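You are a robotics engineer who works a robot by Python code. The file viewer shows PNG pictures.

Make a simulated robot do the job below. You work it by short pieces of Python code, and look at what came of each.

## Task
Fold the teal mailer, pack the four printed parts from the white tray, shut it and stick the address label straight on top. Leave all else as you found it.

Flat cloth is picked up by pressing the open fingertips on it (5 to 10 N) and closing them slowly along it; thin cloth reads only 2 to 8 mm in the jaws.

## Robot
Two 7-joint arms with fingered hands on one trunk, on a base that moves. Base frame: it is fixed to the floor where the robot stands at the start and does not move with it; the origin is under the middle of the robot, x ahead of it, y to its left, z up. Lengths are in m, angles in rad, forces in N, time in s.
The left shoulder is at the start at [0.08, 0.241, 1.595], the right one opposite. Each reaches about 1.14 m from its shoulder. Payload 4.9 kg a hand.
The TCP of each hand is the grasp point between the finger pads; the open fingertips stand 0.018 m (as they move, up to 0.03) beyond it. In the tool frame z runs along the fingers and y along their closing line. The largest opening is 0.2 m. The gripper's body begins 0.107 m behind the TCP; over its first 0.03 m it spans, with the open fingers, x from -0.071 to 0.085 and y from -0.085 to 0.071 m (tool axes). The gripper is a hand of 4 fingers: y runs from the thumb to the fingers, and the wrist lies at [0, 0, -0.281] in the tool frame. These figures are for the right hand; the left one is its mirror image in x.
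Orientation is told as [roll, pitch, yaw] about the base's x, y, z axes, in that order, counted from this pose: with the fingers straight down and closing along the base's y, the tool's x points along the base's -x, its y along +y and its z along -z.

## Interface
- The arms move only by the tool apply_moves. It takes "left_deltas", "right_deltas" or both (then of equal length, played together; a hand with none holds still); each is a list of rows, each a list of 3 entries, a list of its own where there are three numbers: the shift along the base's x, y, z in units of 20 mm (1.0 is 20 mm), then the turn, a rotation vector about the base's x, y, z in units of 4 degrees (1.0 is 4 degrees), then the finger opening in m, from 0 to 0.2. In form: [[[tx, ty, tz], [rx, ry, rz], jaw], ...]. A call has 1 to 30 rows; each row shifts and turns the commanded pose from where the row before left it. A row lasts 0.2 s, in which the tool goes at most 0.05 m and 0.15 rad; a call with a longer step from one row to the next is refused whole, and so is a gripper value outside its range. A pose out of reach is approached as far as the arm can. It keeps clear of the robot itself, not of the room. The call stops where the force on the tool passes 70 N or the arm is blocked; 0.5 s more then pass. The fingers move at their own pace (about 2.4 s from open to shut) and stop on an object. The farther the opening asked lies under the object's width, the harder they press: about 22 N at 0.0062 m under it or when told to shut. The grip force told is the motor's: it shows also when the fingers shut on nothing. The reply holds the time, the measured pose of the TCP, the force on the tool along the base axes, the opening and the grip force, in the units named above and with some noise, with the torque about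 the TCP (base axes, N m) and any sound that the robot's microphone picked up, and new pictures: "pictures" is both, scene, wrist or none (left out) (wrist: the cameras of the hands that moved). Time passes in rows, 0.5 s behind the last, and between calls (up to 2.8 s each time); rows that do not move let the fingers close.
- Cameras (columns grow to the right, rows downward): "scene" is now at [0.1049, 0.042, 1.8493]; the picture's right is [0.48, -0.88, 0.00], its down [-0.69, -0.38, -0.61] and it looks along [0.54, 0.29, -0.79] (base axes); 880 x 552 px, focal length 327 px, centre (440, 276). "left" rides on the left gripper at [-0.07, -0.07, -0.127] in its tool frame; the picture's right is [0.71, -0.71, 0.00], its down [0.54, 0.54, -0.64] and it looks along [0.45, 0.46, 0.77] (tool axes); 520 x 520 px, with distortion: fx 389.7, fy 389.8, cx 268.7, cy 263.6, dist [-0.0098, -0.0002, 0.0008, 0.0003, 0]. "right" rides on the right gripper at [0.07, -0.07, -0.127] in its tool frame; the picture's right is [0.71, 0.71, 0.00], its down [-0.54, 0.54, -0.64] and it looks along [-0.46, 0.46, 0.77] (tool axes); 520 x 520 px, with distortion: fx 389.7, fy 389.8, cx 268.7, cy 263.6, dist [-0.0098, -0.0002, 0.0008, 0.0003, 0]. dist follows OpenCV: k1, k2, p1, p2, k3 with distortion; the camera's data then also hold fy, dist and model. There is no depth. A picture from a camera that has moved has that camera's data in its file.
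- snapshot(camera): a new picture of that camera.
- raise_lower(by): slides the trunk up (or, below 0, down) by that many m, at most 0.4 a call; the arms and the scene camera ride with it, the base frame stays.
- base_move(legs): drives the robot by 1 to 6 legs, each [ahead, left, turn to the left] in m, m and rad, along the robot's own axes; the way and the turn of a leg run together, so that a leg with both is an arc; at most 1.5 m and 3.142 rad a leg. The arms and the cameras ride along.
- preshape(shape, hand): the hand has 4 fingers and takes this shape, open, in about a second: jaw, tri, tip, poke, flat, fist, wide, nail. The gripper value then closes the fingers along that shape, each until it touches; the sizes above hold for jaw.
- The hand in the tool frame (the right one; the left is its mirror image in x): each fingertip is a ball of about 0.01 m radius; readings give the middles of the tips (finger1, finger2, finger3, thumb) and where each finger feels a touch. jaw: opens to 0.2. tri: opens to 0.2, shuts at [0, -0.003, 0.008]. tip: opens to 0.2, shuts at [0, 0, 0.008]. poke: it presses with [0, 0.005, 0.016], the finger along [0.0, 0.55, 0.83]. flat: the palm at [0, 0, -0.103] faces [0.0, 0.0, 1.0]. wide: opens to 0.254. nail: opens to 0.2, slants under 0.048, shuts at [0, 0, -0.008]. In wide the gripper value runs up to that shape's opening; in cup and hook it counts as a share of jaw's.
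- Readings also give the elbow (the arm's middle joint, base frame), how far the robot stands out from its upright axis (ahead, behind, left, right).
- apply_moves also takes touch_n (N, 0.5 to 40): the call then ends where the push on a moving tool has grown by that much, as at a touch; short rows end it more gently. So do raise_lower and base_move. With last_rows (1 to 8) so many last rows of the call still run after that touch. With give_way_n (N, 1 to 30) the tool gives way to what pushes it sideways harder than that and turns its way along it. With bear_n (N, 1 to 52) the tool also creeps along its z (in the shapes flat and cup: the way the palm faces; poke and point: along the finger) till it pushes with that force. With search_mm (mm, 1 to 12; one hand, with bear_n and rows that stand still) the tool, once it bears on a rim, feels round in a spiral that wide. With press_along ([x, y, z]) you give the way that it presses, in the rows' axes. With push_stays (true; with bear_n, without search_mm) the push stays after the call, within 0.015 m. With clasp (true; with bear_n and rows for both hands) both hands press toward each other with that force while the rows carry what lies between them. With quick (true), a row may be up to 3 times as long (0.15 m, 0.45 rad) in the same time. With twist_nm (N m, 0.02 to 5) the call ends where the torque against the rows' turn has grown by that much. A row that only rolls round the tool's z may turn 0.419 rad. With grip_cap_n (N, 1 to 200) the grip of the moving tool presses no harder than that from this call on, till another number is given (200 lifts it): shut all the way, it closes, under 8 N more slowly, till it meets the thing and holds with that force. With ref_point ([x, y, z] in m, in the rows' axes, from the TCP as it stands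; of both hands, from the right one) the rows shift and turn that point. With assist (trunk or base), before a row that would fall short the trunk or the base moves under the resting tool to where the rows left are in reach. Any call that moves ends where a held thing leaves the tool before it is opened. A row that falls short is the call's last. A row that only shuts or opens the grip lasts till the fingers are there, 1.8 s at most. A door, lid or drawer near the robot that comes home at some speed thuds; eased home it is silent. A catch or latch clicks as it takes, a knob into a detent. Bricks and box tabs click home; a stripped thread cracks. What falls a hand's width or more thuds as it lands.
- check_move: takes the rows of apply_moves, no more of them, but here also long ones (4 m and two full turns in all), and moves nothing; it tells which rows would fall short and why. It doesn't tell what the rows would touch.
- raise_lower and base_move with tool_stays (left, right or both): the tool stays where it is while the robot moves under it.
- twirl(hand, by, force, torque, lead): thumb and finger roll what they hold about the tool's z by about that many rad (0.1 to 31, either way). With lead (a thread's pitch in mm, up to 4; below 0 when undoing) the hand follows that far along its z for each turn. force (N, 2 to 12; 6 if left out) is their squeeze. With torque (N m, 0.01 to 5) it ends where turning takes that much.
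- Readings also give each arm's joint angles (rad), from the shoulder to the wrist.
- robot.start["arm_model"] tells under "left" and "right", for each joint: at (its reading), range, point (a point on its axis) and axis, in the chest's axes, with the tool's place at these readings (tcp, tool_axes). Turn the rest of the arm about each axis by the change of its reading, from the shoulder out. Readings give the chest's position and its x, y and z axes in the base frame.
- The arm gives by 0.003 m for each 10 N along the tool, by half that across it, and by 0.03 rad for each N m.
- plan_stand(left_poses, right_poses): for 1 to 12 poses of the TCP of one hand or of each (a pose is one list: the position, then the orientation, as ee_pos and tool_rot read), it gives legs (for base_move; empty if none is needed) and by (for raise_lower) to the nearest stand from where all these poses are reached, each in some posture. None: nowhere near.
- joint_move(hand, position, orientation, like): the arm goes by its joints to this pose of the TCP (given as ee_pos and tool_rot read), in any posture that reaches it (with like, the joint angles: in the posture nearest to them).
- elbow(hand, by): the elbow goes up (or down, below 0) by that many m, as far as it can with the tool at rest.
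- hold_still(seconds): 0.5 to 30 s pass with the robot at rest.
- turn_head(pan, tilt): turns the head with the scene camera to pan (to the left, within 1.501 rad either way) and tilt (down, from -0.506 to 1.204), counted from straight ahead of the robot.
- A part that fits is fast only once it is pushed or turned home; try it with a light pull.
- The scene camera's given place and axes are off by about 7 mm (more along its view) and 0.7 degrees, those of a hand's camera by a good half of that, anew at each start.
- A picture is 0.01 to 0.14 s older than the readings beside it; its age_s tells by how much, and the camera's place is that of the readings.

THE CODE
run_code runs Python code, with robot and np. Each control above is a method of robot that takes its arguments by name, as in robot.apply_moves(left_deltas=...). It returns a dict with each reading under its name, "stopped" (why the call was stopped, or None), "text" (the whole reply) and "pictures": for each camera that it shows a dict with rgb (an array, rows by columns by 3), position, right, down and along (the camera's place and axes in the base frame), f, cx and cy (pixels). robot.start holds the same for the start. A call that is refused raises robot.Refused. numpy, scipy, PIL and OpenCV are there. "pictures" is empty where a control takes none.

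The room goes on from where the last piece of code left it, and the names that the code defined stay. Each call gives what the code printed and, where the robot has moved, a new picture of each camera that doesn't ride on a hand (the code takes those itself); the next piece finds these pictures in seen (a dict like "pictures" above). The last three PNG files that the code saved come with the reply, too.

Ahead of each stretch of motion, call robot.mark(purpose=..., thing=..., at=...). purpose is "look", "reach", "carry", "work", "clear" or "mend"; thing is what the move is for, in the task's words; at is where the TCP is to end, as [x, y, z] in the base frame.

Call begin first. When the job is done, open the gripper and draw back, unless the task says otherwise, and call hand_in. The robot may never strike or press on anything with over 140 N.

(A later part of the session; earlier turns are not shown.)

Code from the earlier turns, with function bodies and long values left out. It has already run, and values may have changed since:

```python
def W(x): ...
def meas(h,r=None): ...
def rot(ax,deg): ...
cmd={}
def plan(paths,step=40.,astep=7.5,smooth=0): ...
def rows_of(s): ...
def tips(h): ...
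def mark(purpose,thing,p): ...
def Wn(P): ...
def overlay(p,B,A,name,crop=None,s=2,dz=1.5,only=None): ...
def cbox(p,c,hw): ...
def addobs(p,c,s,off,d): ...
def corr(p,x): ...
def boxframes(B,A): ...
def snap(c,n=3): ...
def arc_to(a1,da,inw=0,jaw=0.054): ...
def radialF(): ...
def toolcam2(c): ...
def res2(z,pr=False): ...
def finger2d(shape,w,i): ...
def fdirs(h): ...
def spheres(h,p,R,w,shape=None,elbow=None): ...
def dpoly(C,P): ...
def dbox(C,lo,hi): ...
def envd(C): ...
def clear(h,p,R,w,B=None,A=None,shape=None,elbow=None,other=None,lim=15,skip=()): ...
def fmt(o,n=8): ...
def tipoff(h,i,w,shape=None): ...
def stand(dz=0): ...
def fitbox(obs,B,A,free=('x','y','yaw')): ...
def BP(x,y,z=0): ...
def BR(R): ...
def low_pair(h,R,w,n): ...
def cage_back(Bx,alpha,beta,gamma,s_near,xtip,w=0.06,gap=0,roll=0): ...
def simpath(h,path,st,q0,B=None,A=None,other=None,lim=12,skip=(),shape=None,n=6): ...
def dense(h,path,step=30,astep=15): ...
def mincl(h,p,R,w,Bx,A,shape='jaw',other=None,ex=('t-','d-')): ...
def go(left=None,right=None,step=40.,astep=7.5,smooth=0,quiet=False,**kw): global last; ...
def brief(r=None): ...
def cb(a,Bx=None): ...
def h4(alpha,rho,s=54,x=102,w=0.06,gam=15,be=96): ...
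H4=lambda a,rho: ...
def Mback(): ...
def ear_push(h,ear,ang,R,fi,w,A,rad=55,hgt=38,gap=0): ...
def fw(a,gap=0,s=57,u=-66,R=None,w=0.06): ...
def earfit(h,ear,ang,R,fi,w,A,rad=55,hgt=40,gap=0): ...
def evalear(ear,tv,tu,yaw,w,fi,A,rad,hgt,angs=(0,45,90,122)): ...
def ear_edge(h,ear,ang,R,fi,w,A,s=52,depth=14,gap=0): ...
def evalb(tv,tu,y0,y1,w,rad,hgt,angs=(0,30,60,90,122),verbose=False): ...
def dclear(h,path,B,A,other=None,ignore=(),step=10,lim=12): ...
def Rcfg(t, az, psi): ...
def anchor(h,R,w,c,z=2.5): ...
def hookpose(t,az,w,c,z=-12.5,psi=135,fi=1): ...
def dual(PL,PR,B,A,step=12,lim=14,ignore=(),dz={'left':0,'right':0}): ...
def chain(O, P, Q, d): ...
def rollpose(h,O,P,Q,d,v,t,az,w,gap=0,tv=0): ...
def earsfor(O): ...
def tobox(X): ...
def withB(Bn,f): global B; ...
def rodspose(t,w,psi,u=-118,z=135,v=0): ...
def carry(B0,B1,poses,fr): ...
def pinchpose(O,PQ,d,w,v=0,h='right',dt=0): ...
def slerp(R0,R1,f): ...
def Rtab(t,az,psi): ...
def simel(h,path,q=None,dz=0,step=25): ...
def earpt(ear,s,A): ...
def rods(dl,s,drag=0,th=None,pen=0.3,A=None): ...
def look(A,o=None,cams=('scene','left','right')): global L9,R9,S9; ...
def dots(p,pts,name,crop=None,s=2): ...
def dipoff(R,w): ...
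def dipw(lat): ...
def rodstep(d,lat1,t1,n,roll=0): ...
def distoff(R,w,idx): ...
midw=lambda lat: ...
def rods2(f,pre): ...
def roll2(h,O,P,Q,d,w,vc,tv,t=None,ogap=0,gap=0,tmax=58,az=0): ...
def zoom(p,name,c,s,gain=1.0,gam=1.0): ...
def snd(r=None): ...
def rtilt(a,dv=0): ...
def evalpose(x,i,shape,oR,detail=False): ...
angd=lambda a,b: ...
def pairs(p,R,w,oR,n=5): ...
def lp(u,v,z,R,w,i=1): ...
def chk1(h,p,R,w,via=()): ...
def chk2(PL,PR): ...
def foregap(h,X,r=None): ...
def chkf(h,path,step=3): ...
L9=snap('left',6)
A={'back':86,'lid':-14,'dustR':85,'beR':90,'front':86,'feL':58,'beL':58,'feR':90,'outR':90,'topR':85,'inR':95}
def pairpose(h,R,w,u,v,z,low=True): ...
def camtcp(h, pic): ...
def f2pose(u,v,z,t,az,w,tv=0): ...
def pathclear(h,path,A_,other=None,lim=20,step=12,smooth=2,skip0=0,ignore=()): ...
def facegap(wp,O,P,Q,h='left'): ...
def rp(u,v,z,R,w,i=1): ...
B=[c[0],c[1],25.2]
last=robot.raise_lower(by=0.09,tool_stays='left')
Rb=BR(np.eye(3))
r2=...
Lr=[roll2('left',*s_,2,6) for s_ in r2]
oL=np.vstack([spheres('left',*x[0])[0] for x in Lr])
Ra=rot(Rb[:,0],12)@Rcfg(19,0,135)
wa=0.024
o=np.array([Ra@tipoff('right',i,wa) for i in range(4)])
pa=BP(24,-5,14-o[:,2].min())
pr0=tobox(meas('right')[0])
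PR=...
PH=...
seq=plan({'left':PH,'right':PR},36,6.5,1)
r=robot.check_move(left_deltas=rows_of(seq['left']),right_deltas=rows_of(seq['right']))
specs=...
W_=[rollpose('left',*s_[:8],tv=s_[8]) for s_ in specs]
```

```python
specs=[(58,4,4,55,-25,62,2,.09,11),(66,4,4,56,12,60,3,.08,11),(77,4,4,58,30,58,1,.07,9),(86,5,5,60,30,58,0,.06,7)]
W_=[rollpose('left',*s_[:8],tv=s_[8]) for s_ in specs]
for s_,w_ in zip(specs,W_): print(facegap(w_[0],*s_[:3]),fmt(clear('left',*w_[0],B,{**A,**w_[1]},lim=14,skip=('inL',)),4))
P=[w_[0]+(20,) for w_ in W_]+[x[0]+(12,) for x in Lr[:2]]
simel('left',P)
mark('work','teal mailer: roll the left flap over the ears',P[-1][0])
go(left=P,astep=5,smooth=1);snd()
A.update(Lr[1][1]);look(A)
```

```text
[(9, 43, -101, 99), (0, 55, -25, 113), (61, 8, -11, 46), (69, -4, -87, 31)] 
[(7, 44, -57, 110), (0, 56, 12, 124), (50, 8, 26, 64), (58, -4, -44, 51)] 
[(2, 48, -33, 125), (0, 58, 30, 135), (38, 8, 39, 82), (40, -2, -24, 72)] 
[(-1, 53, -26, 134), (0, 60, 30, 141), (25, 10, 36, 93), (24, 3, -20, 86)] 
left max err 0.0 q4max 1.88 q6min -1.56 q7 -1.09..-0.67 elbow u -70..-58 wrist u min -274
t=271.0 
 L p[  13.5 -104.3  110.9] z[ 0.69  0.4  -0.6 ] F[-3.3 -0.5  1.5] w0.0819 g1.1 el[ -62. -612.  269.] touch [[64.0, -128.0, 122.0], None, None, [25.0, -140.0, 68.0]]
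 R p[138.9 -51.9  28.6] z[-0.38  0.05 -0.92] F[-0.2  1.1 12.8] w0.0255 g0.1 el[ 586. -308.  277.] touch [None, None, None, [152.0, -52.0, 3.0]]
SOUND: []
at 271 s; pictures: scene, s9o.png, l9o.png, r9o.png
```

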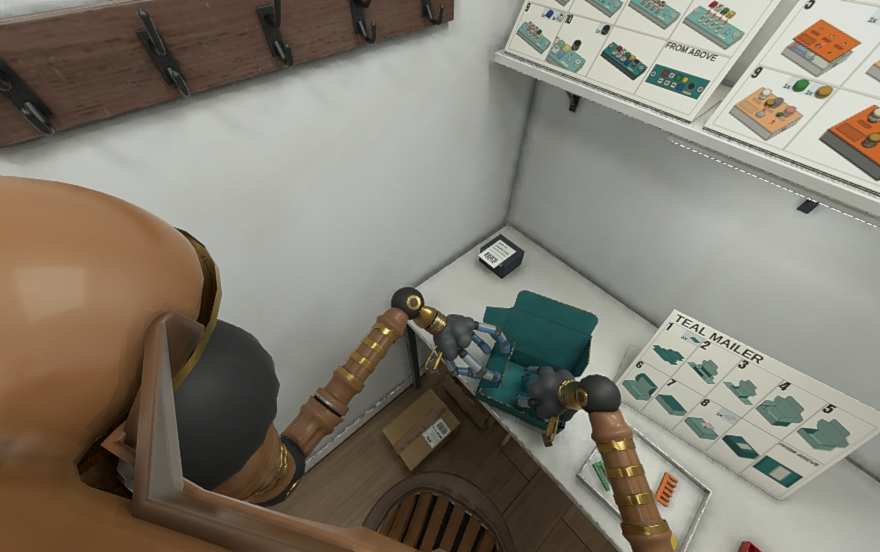

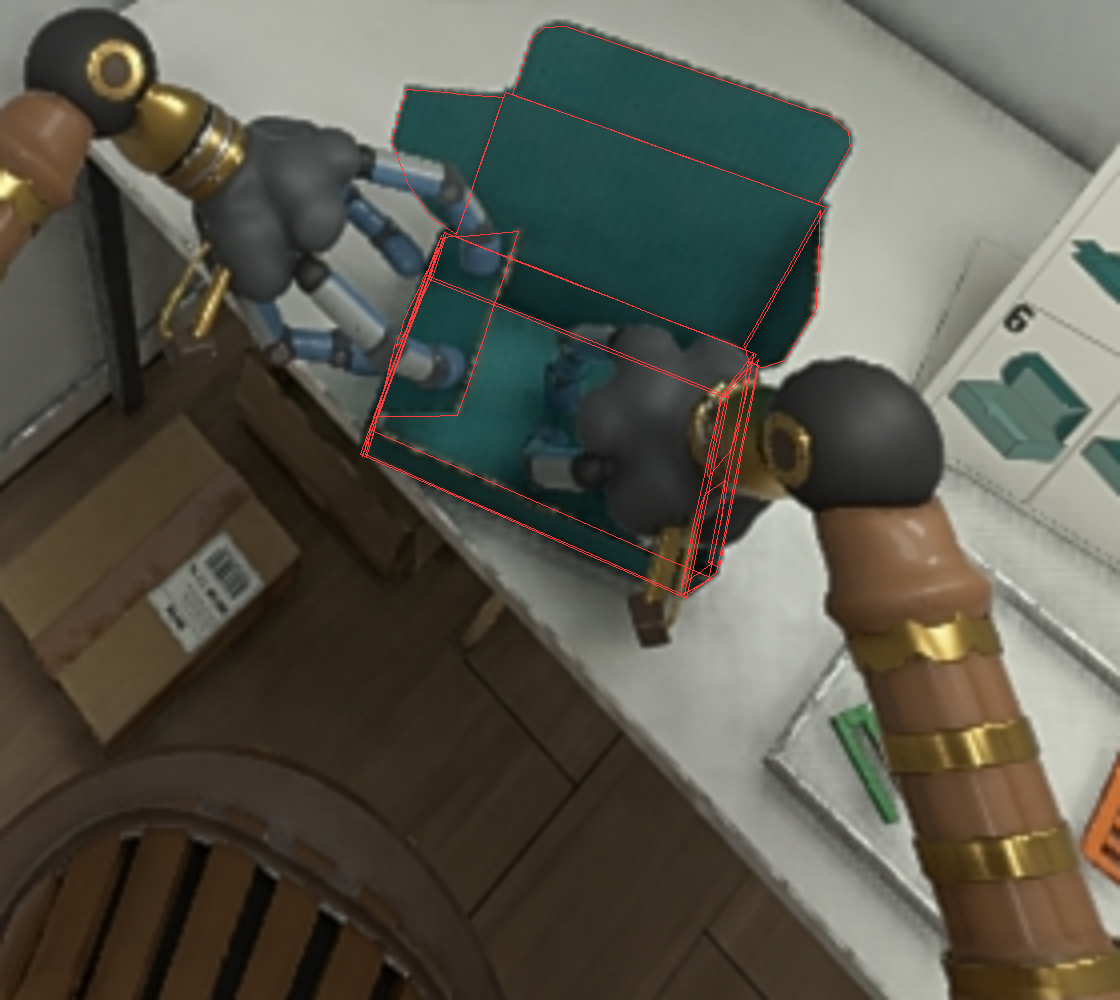

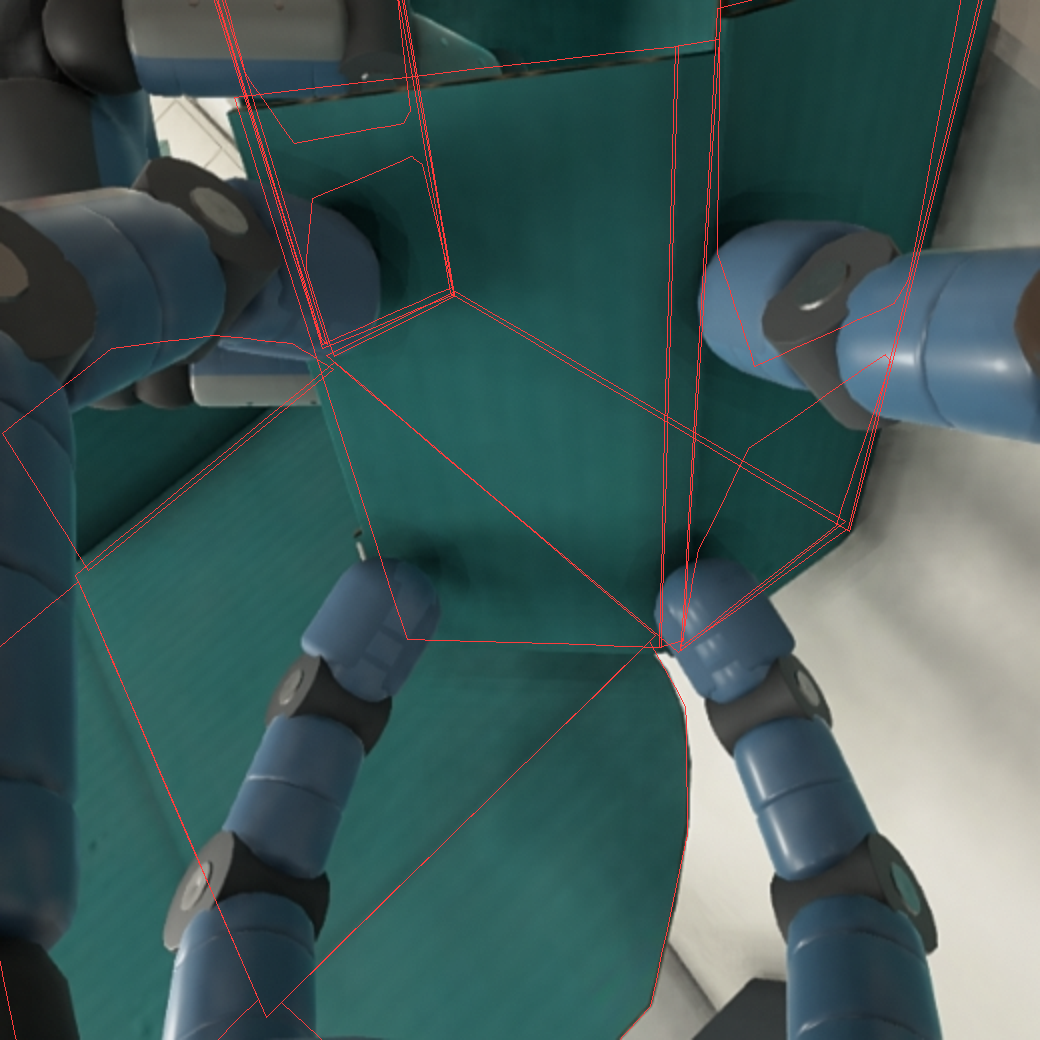

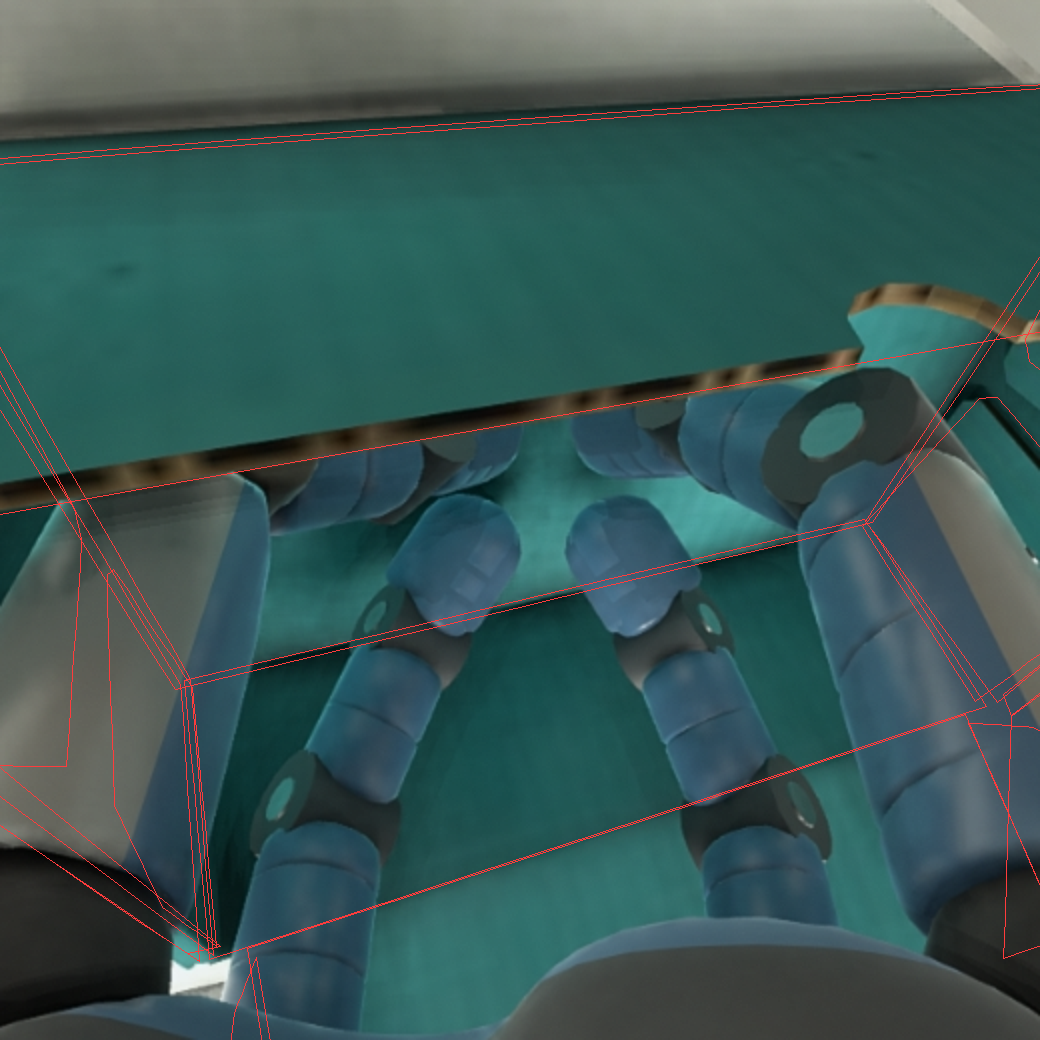

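```python
r3=[(90,33,33,50,.10),(90,45,45,46,.10),(90,51,51,46,.092),(90,56,56,46,.084),(90,62,62,45,.075)]
L3=[roll2('left',*s_,3,6) for s_ in r3]
mark('work','teal mailer: roll the left flap over the ears',L3[-1][0][0])
go(left=[x[0]+(12,) for x in L3],astep=4.5,smooth=1,grip_cap_n=8);snd()
A.update(L3[-1][1]);look(A)
```

```text
t=273.5 
 L p[ 26.4 -98.2  58.4] z[ 0.33  0.26 -0.91] F[-0.4 -2.   2. ] w0.0799 g5.7 el[ -50. -585.  265.] touch [[72.0, -116.0, 51.0], None, [-7.0, -72.0, 35.0], [22.0, -135.0, 35.0]]
 R p[139.2 -52.   29. ] z[-0.38  0.05 -0.92] F[-0.4  1.8 14.3] w0.0239 g0.1 el[ 586. -308.  277.] touch [None, None, None, [152.0, -51.0, 2.0]]
SOUND: []
at 273 s; pictures: scene, s9o.png, l9o.png, r9o.png
```

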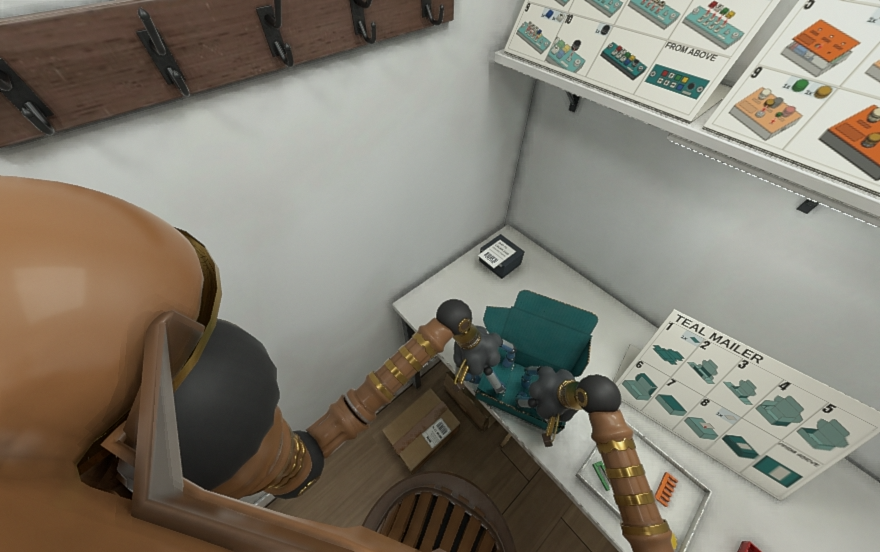

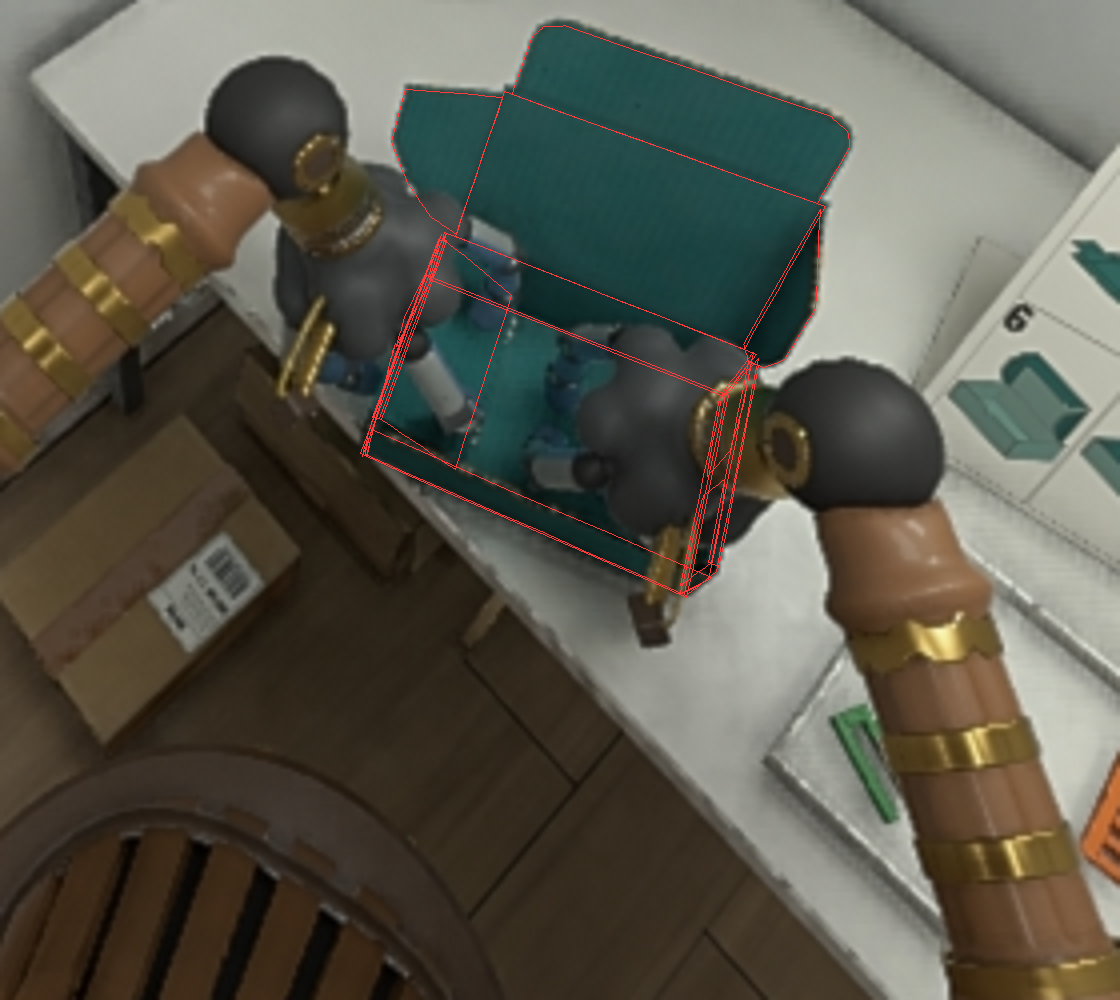

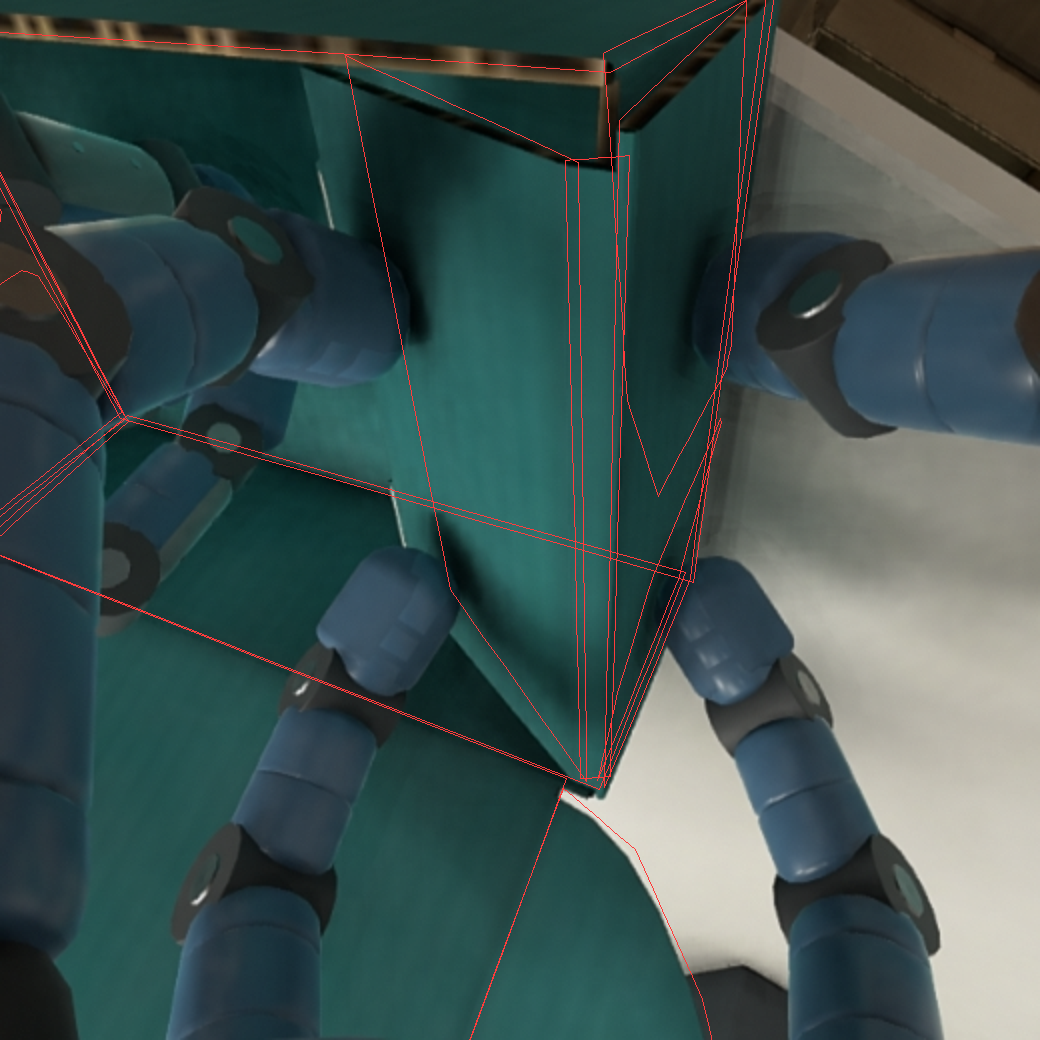

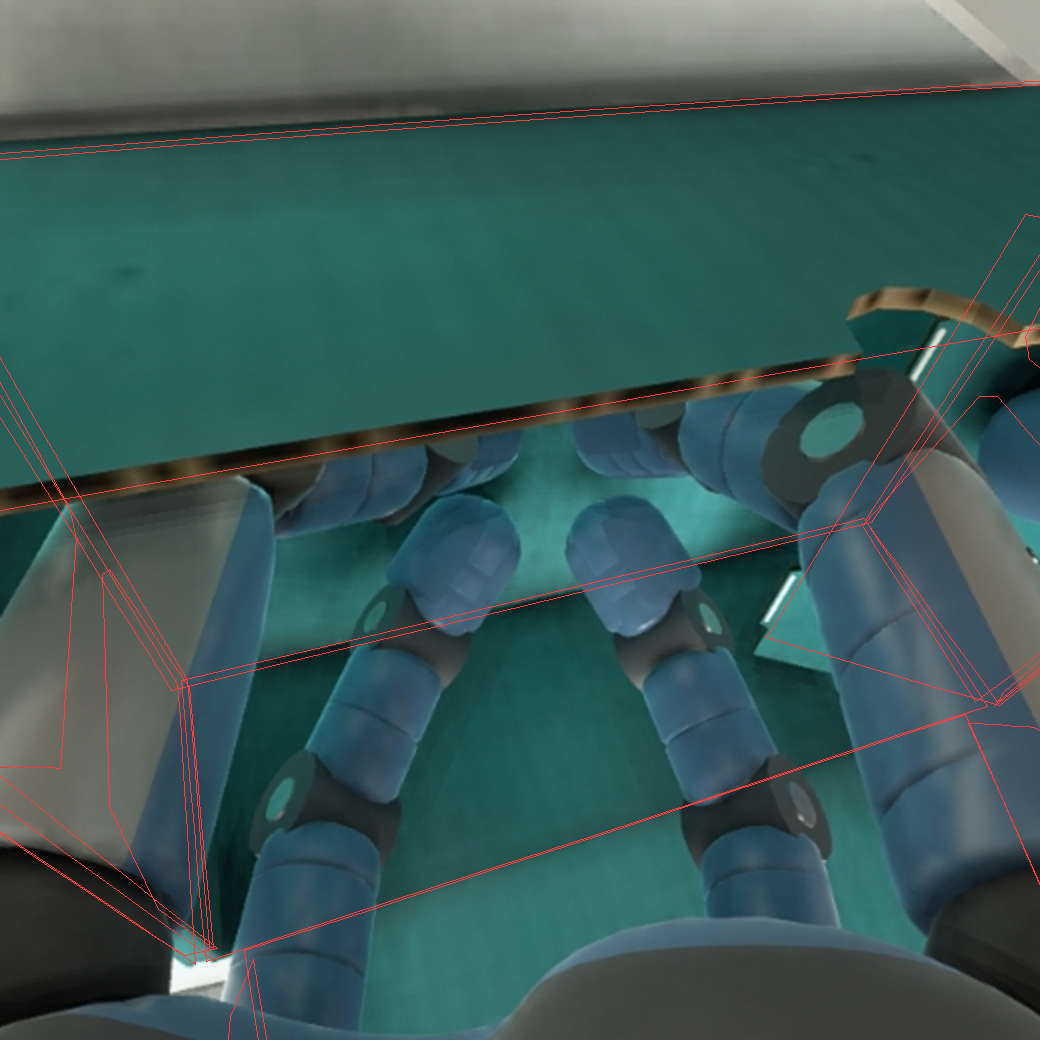

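```python
oR=spheres('right',*meas('right'),wa)[0]
r4=[(90,67,67,45,.067,6,None),(90,73,73,44,.057,6,None),(90,78,78,43,.046,5,None),(90,84,84,42,.034,4,None),(90,90,90,41,.022,3,None)]
L4=[roll2('left',*s_[:5],4,s_[5],t=s_[6]) for s_ in r4]
for x in L4: print(x[2],fmt(clear('left',*x[0],B,{**A,**x[1]},None,None,oR,lim=30,skip=('inL','outL','topL','feL','beL','base','table')),4))
```

```text
t19 ogap0.0 [[-47, 53], [-47, 59], [12, 40], [12, 33]] f1m-front:22 f2m-back:22 f2m-lid:22 f2d-lid:25
t16 ogap0.0 [[-41, 45], [-41, 51], [12, 36], [12, 30]] f1m-front:21 f2m-lid:23 f2m-back:23 f1p-front:26
t6 ogap-0.0 [[-35, 40], [-35, 44], [12, 39], [12, 35]] f1m-front:23 f2m-back:24 f2m-lid:24 f1p-front:24
t0 ogap-0.3 [[-27, 35], [-27, 38], [11, 38], [11, 35]] palm-hand:15 f1p-front:24 f2p-lid:24 f2m-lid:24
t0 ogap-0.4 [[-19, 32], [-19, 34], [11, 34], [11, 32]] palm-hand:19 f2p-lid:25 f2p-back:25 f2m-lid:25
at 273 s; pictures: none, as the robot has not moved
```

```python
Rl=rot(Rb[:,0],3)@Rcfg(0,180,45);pl=BP(-112,4,38)
mark('work','teal mailer: press the left inner wall out against the ears',pl)
go(left=[x[0]+(6,) for x in L4],astep=3.5,smooth=1,grip_cap_n=14);snd()
if not last['stopped']:
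    go(left=[(pl,Rl,0.0,4),(None,),(None,)],grip_cap_n=200);snd()
A.update(outL=90,topL=75,inL=105,feL=90,beL=90);look(A)
```

```text
t=275.9 
 L p[  15.1 -103.    41. ] z[-0.03  0.05 -1.  ] F[1.5 1.6 1.1] w0.0761 g4.7 el[  -9. -528.  257.] touch [[51.0, -121.0, 22.0], [24.0, -63.0, 26.0], None, None]
 R p[139.2 -51.9  28.7] z[-0.38  0.04 -0.92] F[-2.1  1.4 13.4] w0.0246 g0.1 el[ 586. -308.  277.] touch [None, None, None, [152.0, -51.0, 3.0]]
SOUND: []
t=276.6 
 L p[  15.4 -101.1   38.4] z[-0.03  0.05 -1.  ] F[1.8 1.2 1.5] w0.0761 g5.1 el[  -9. -528.  257.] touch [[51.0, -119.0, 19.0], [24.0, -60.0, 23.0], None, None]
 R p[138.5 -51.4  28.2] z[-0.38  0.04 -0.92] F[-1.9  1.2 13.2] w0.0234 g0.1 el[ 587. -304.  273.] touch [None, None, None, [151.0, -52.0, 3.0]]
SOUND: []
at 278 s; pictures: scene, s9o.png, l9o.png, r9o.png
```

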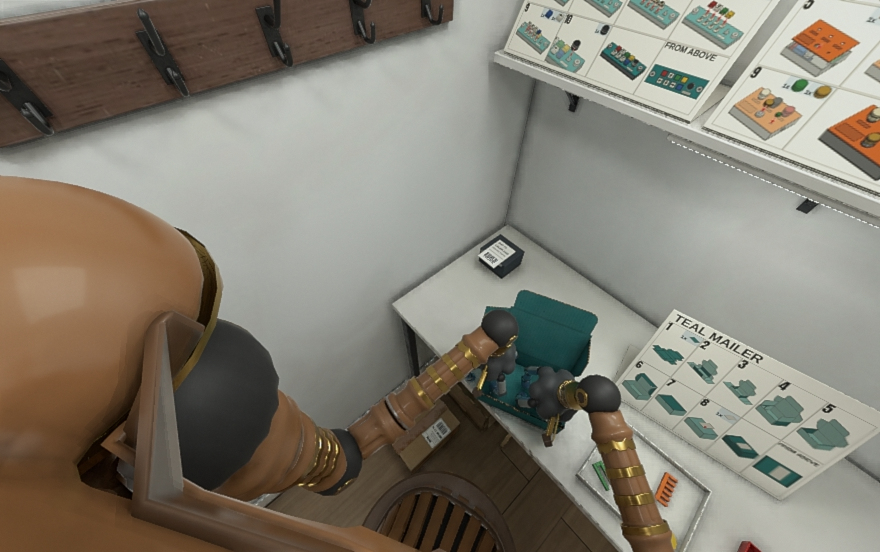

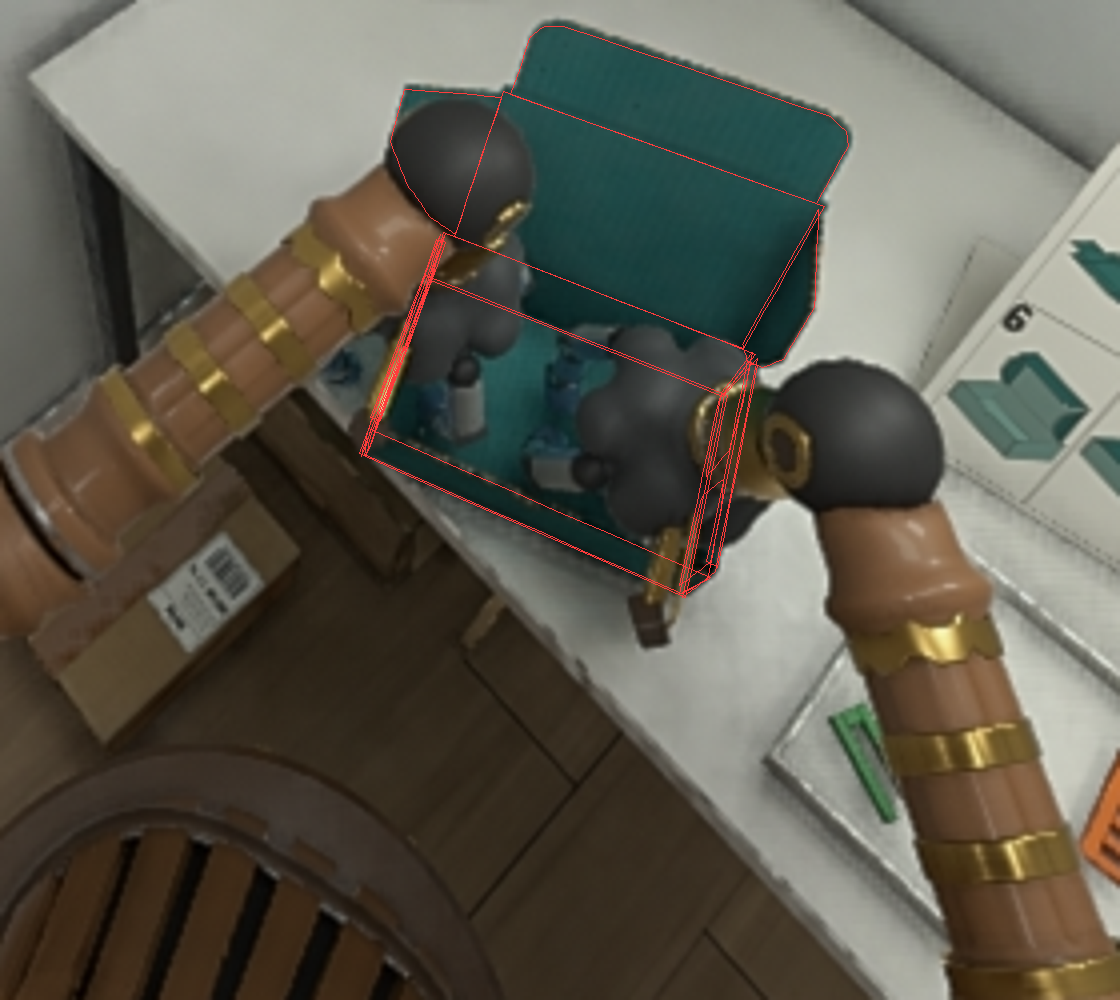

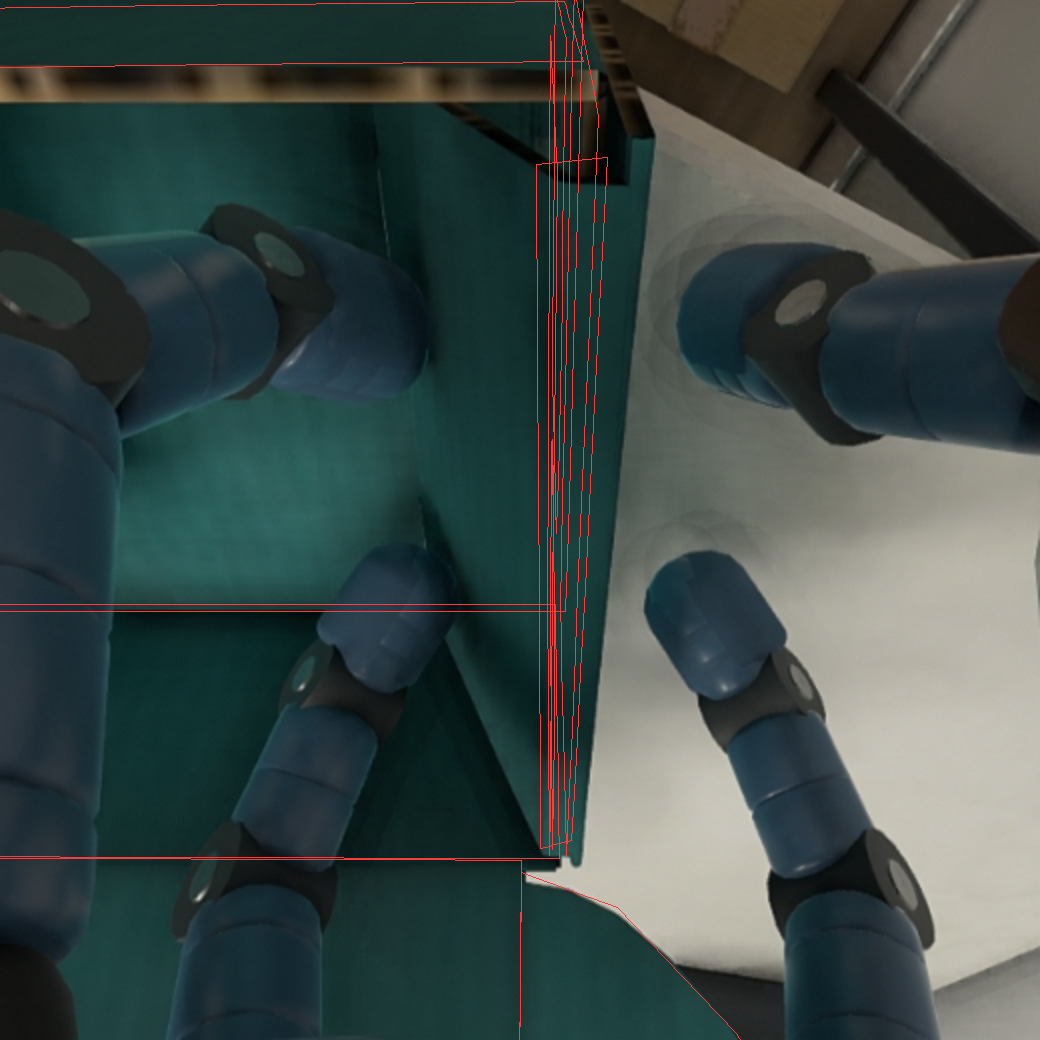

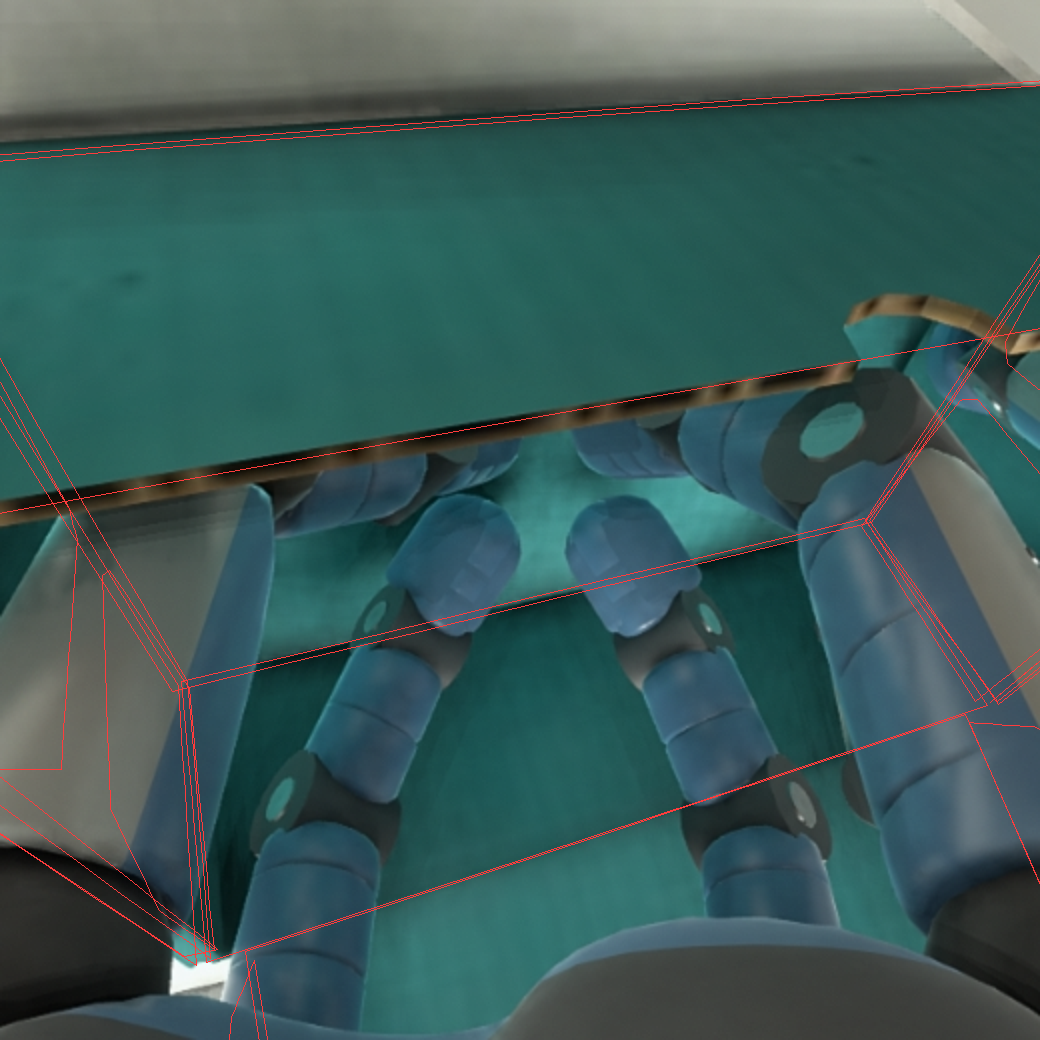

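```python
print([tobox(t_).round(1) for t_ in tips('left')],last['left_fingertips'])
def inpose(u,z,w,v=4,R=None):
    R=Rl if R is None else R
    o=np.array([R@tipoff('left',i,w) for i in (0,1)]).mean(0);p=BP(u,v,z)-o;pb=tobox(p);return (BP(pb[0],v,pb[2]),R,w)
u0=np.mean([tobox(t_)[0] for t_ in tips('left')[:2]])
P=[inpose(u0-1,30,0.083)+(10,),inpose(-85,30,0.068)+(10,),inpose(-90,30,0.055)+(10,),inpose(-94.5,30,0.043)+(10,),inpose(-98,30,0.033)+(10,),(None,)]
for w_ in P[:-1]: print(tobox(w_[0]).round(1),tobox(w_[0]+w_[1]@tipoff('left',3,w_[2])).round(1))
mark('work','teal mailer: press the left inner wall out against the ears',P[-2][0])
go(left=P);snd();print([tobox(t_).round(1) for t_ in tips('left')])
look(A,cams=('left',))
```

```text
[array([-77.7, -26.6,  30. ]), array([-79.2,  32.9,  34. ]), array([-140.9,   35.8,   34. ]), array([-141. ,  -28.1,   29.5])] [[-0.0437, 0.0012, 0.0066], [-0.0002, 0.0419, 0.006], [0.0452, -0.0001, 0.0063], [-0.0005, -0.0451, 0.0071]]
[-115.9    4.    38.4] [-152.3  -31.9   28.1]
[-116.1    4.    38.3] [-147.2  -26.6   28.4]
[-116.5    4.    38.3] [-143.   -22.    28.6]
[-116.7    4.    38.2] [-139.   -17.8   28.8]
[-116.7    4.    38.1] [-135.4  -14.2   29. ]
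t=281.7 
 L p[  14.1 -101.8   39.5] z[-0.02  0.05 -1.  ] F[7.8 5.7 0.5] w0.0571 g21.8 el[ -10. -528.  257.] touch [[34.0, -110.0, 27.0], [19.0, -81.0, 27.0], [-0.0, -92.0, 40.0], [13.0, -122.0, 38.0]]
 R p[138.4 -52.8  27.6] z[-0.39  0.04 -0.92] F[-4.4 -1.7 15.9] w0.0243 g0.1 el[ 587. -305.  275.] touch [None, None, None, [152.0, -52.0, 3.0]]
  ! left off cmd by [5.7 2.  1.4] deg 0.8
SOUND: []
[array([-89.8, -12.3,  37.5]), array([-89.9,  18.5,  38.6]), array([-127.4,   18.3,   40.2]), array([-128.6,  -13.7,   37.1])]
at 282 s; pictures: scene, l9o.png
```

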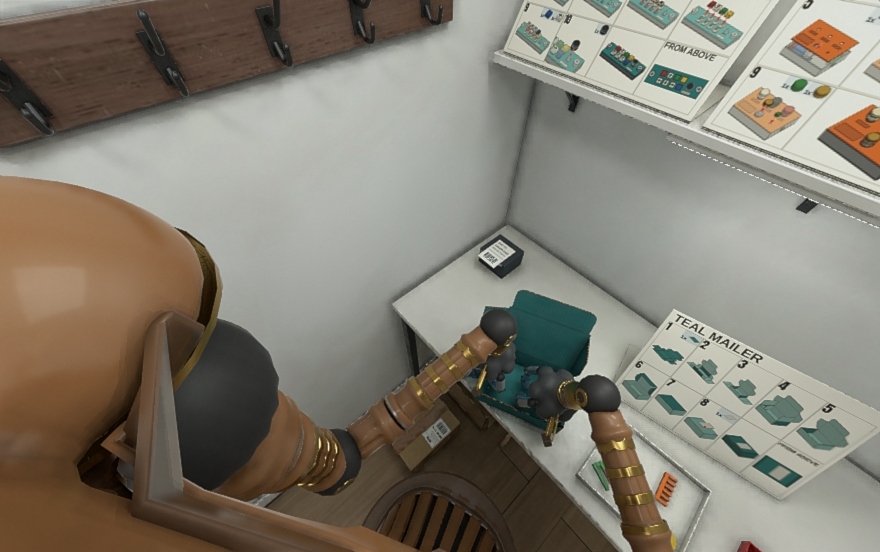

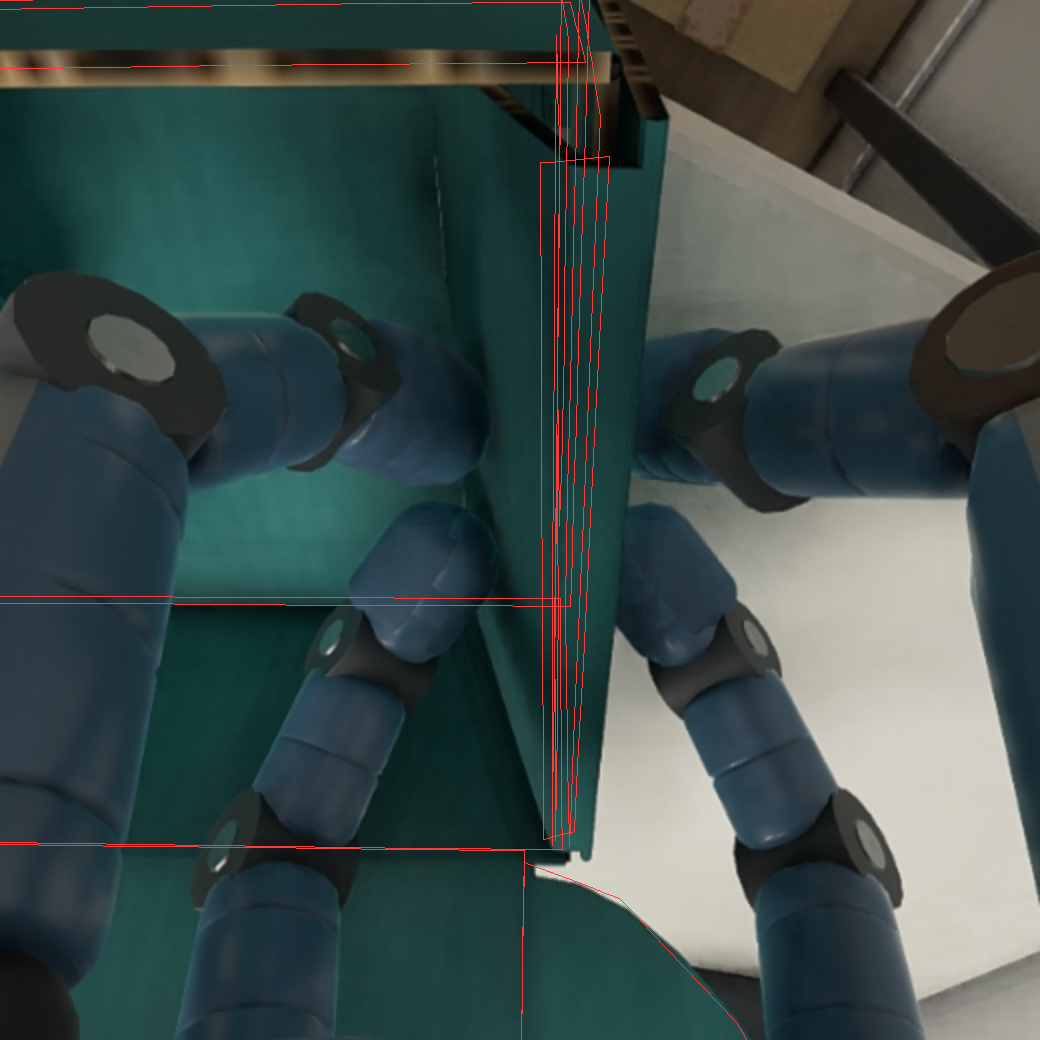

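```python
zoom(L9,'z1.png',(200,0,350,140),6,2.2,0.7)
Rl2=rot(Rb[:,0],3)@Rcfg(7,180,45)
go(left=[(BP(-111.5,4,40),Rl2,0.0,2.5),(None,),(None,),(None,)],astep=2.5);snd();print([tobox(t_).round(1) for t_ in tips('left')])
look(A,cams=('left',));zoom(L9,'z2.png',(200,0,350,140),6,2.2,0.7)
```

```text
t=283.2 
 L p[  14.1 -101.3   40.1] z[ 0.09  0.1  -0.99] F[ 0.4  2.7 -0.8] w0.0558 g22.4 el[ -22. -540.  258.] touch [[30.0, -108.0, 34.0], [18.0, -85.0, 34.0], [-0.0, -91.0, 33.0], [14.0, -122.0, 38.0]]
 R p[138.4 -52.8  28.1] z[-0.38  0.04 -0.92] F[-2.3 -1.7 15.4] w0.0240 g0.1 el[ 587. -305.  275.] touch [None, None, None, [152.0, -53.0, 2.0]]
SOUND: []
[array([-93. , -10.1,  41.4]), array([-92.6,  14.7,  42.4]), array([-127.8,   17.3,   39. ]), array([-128. ,  -13.2,   35.8])]
at 283 s; pictures: scene, z1.png, l9o.png, z2.png
```

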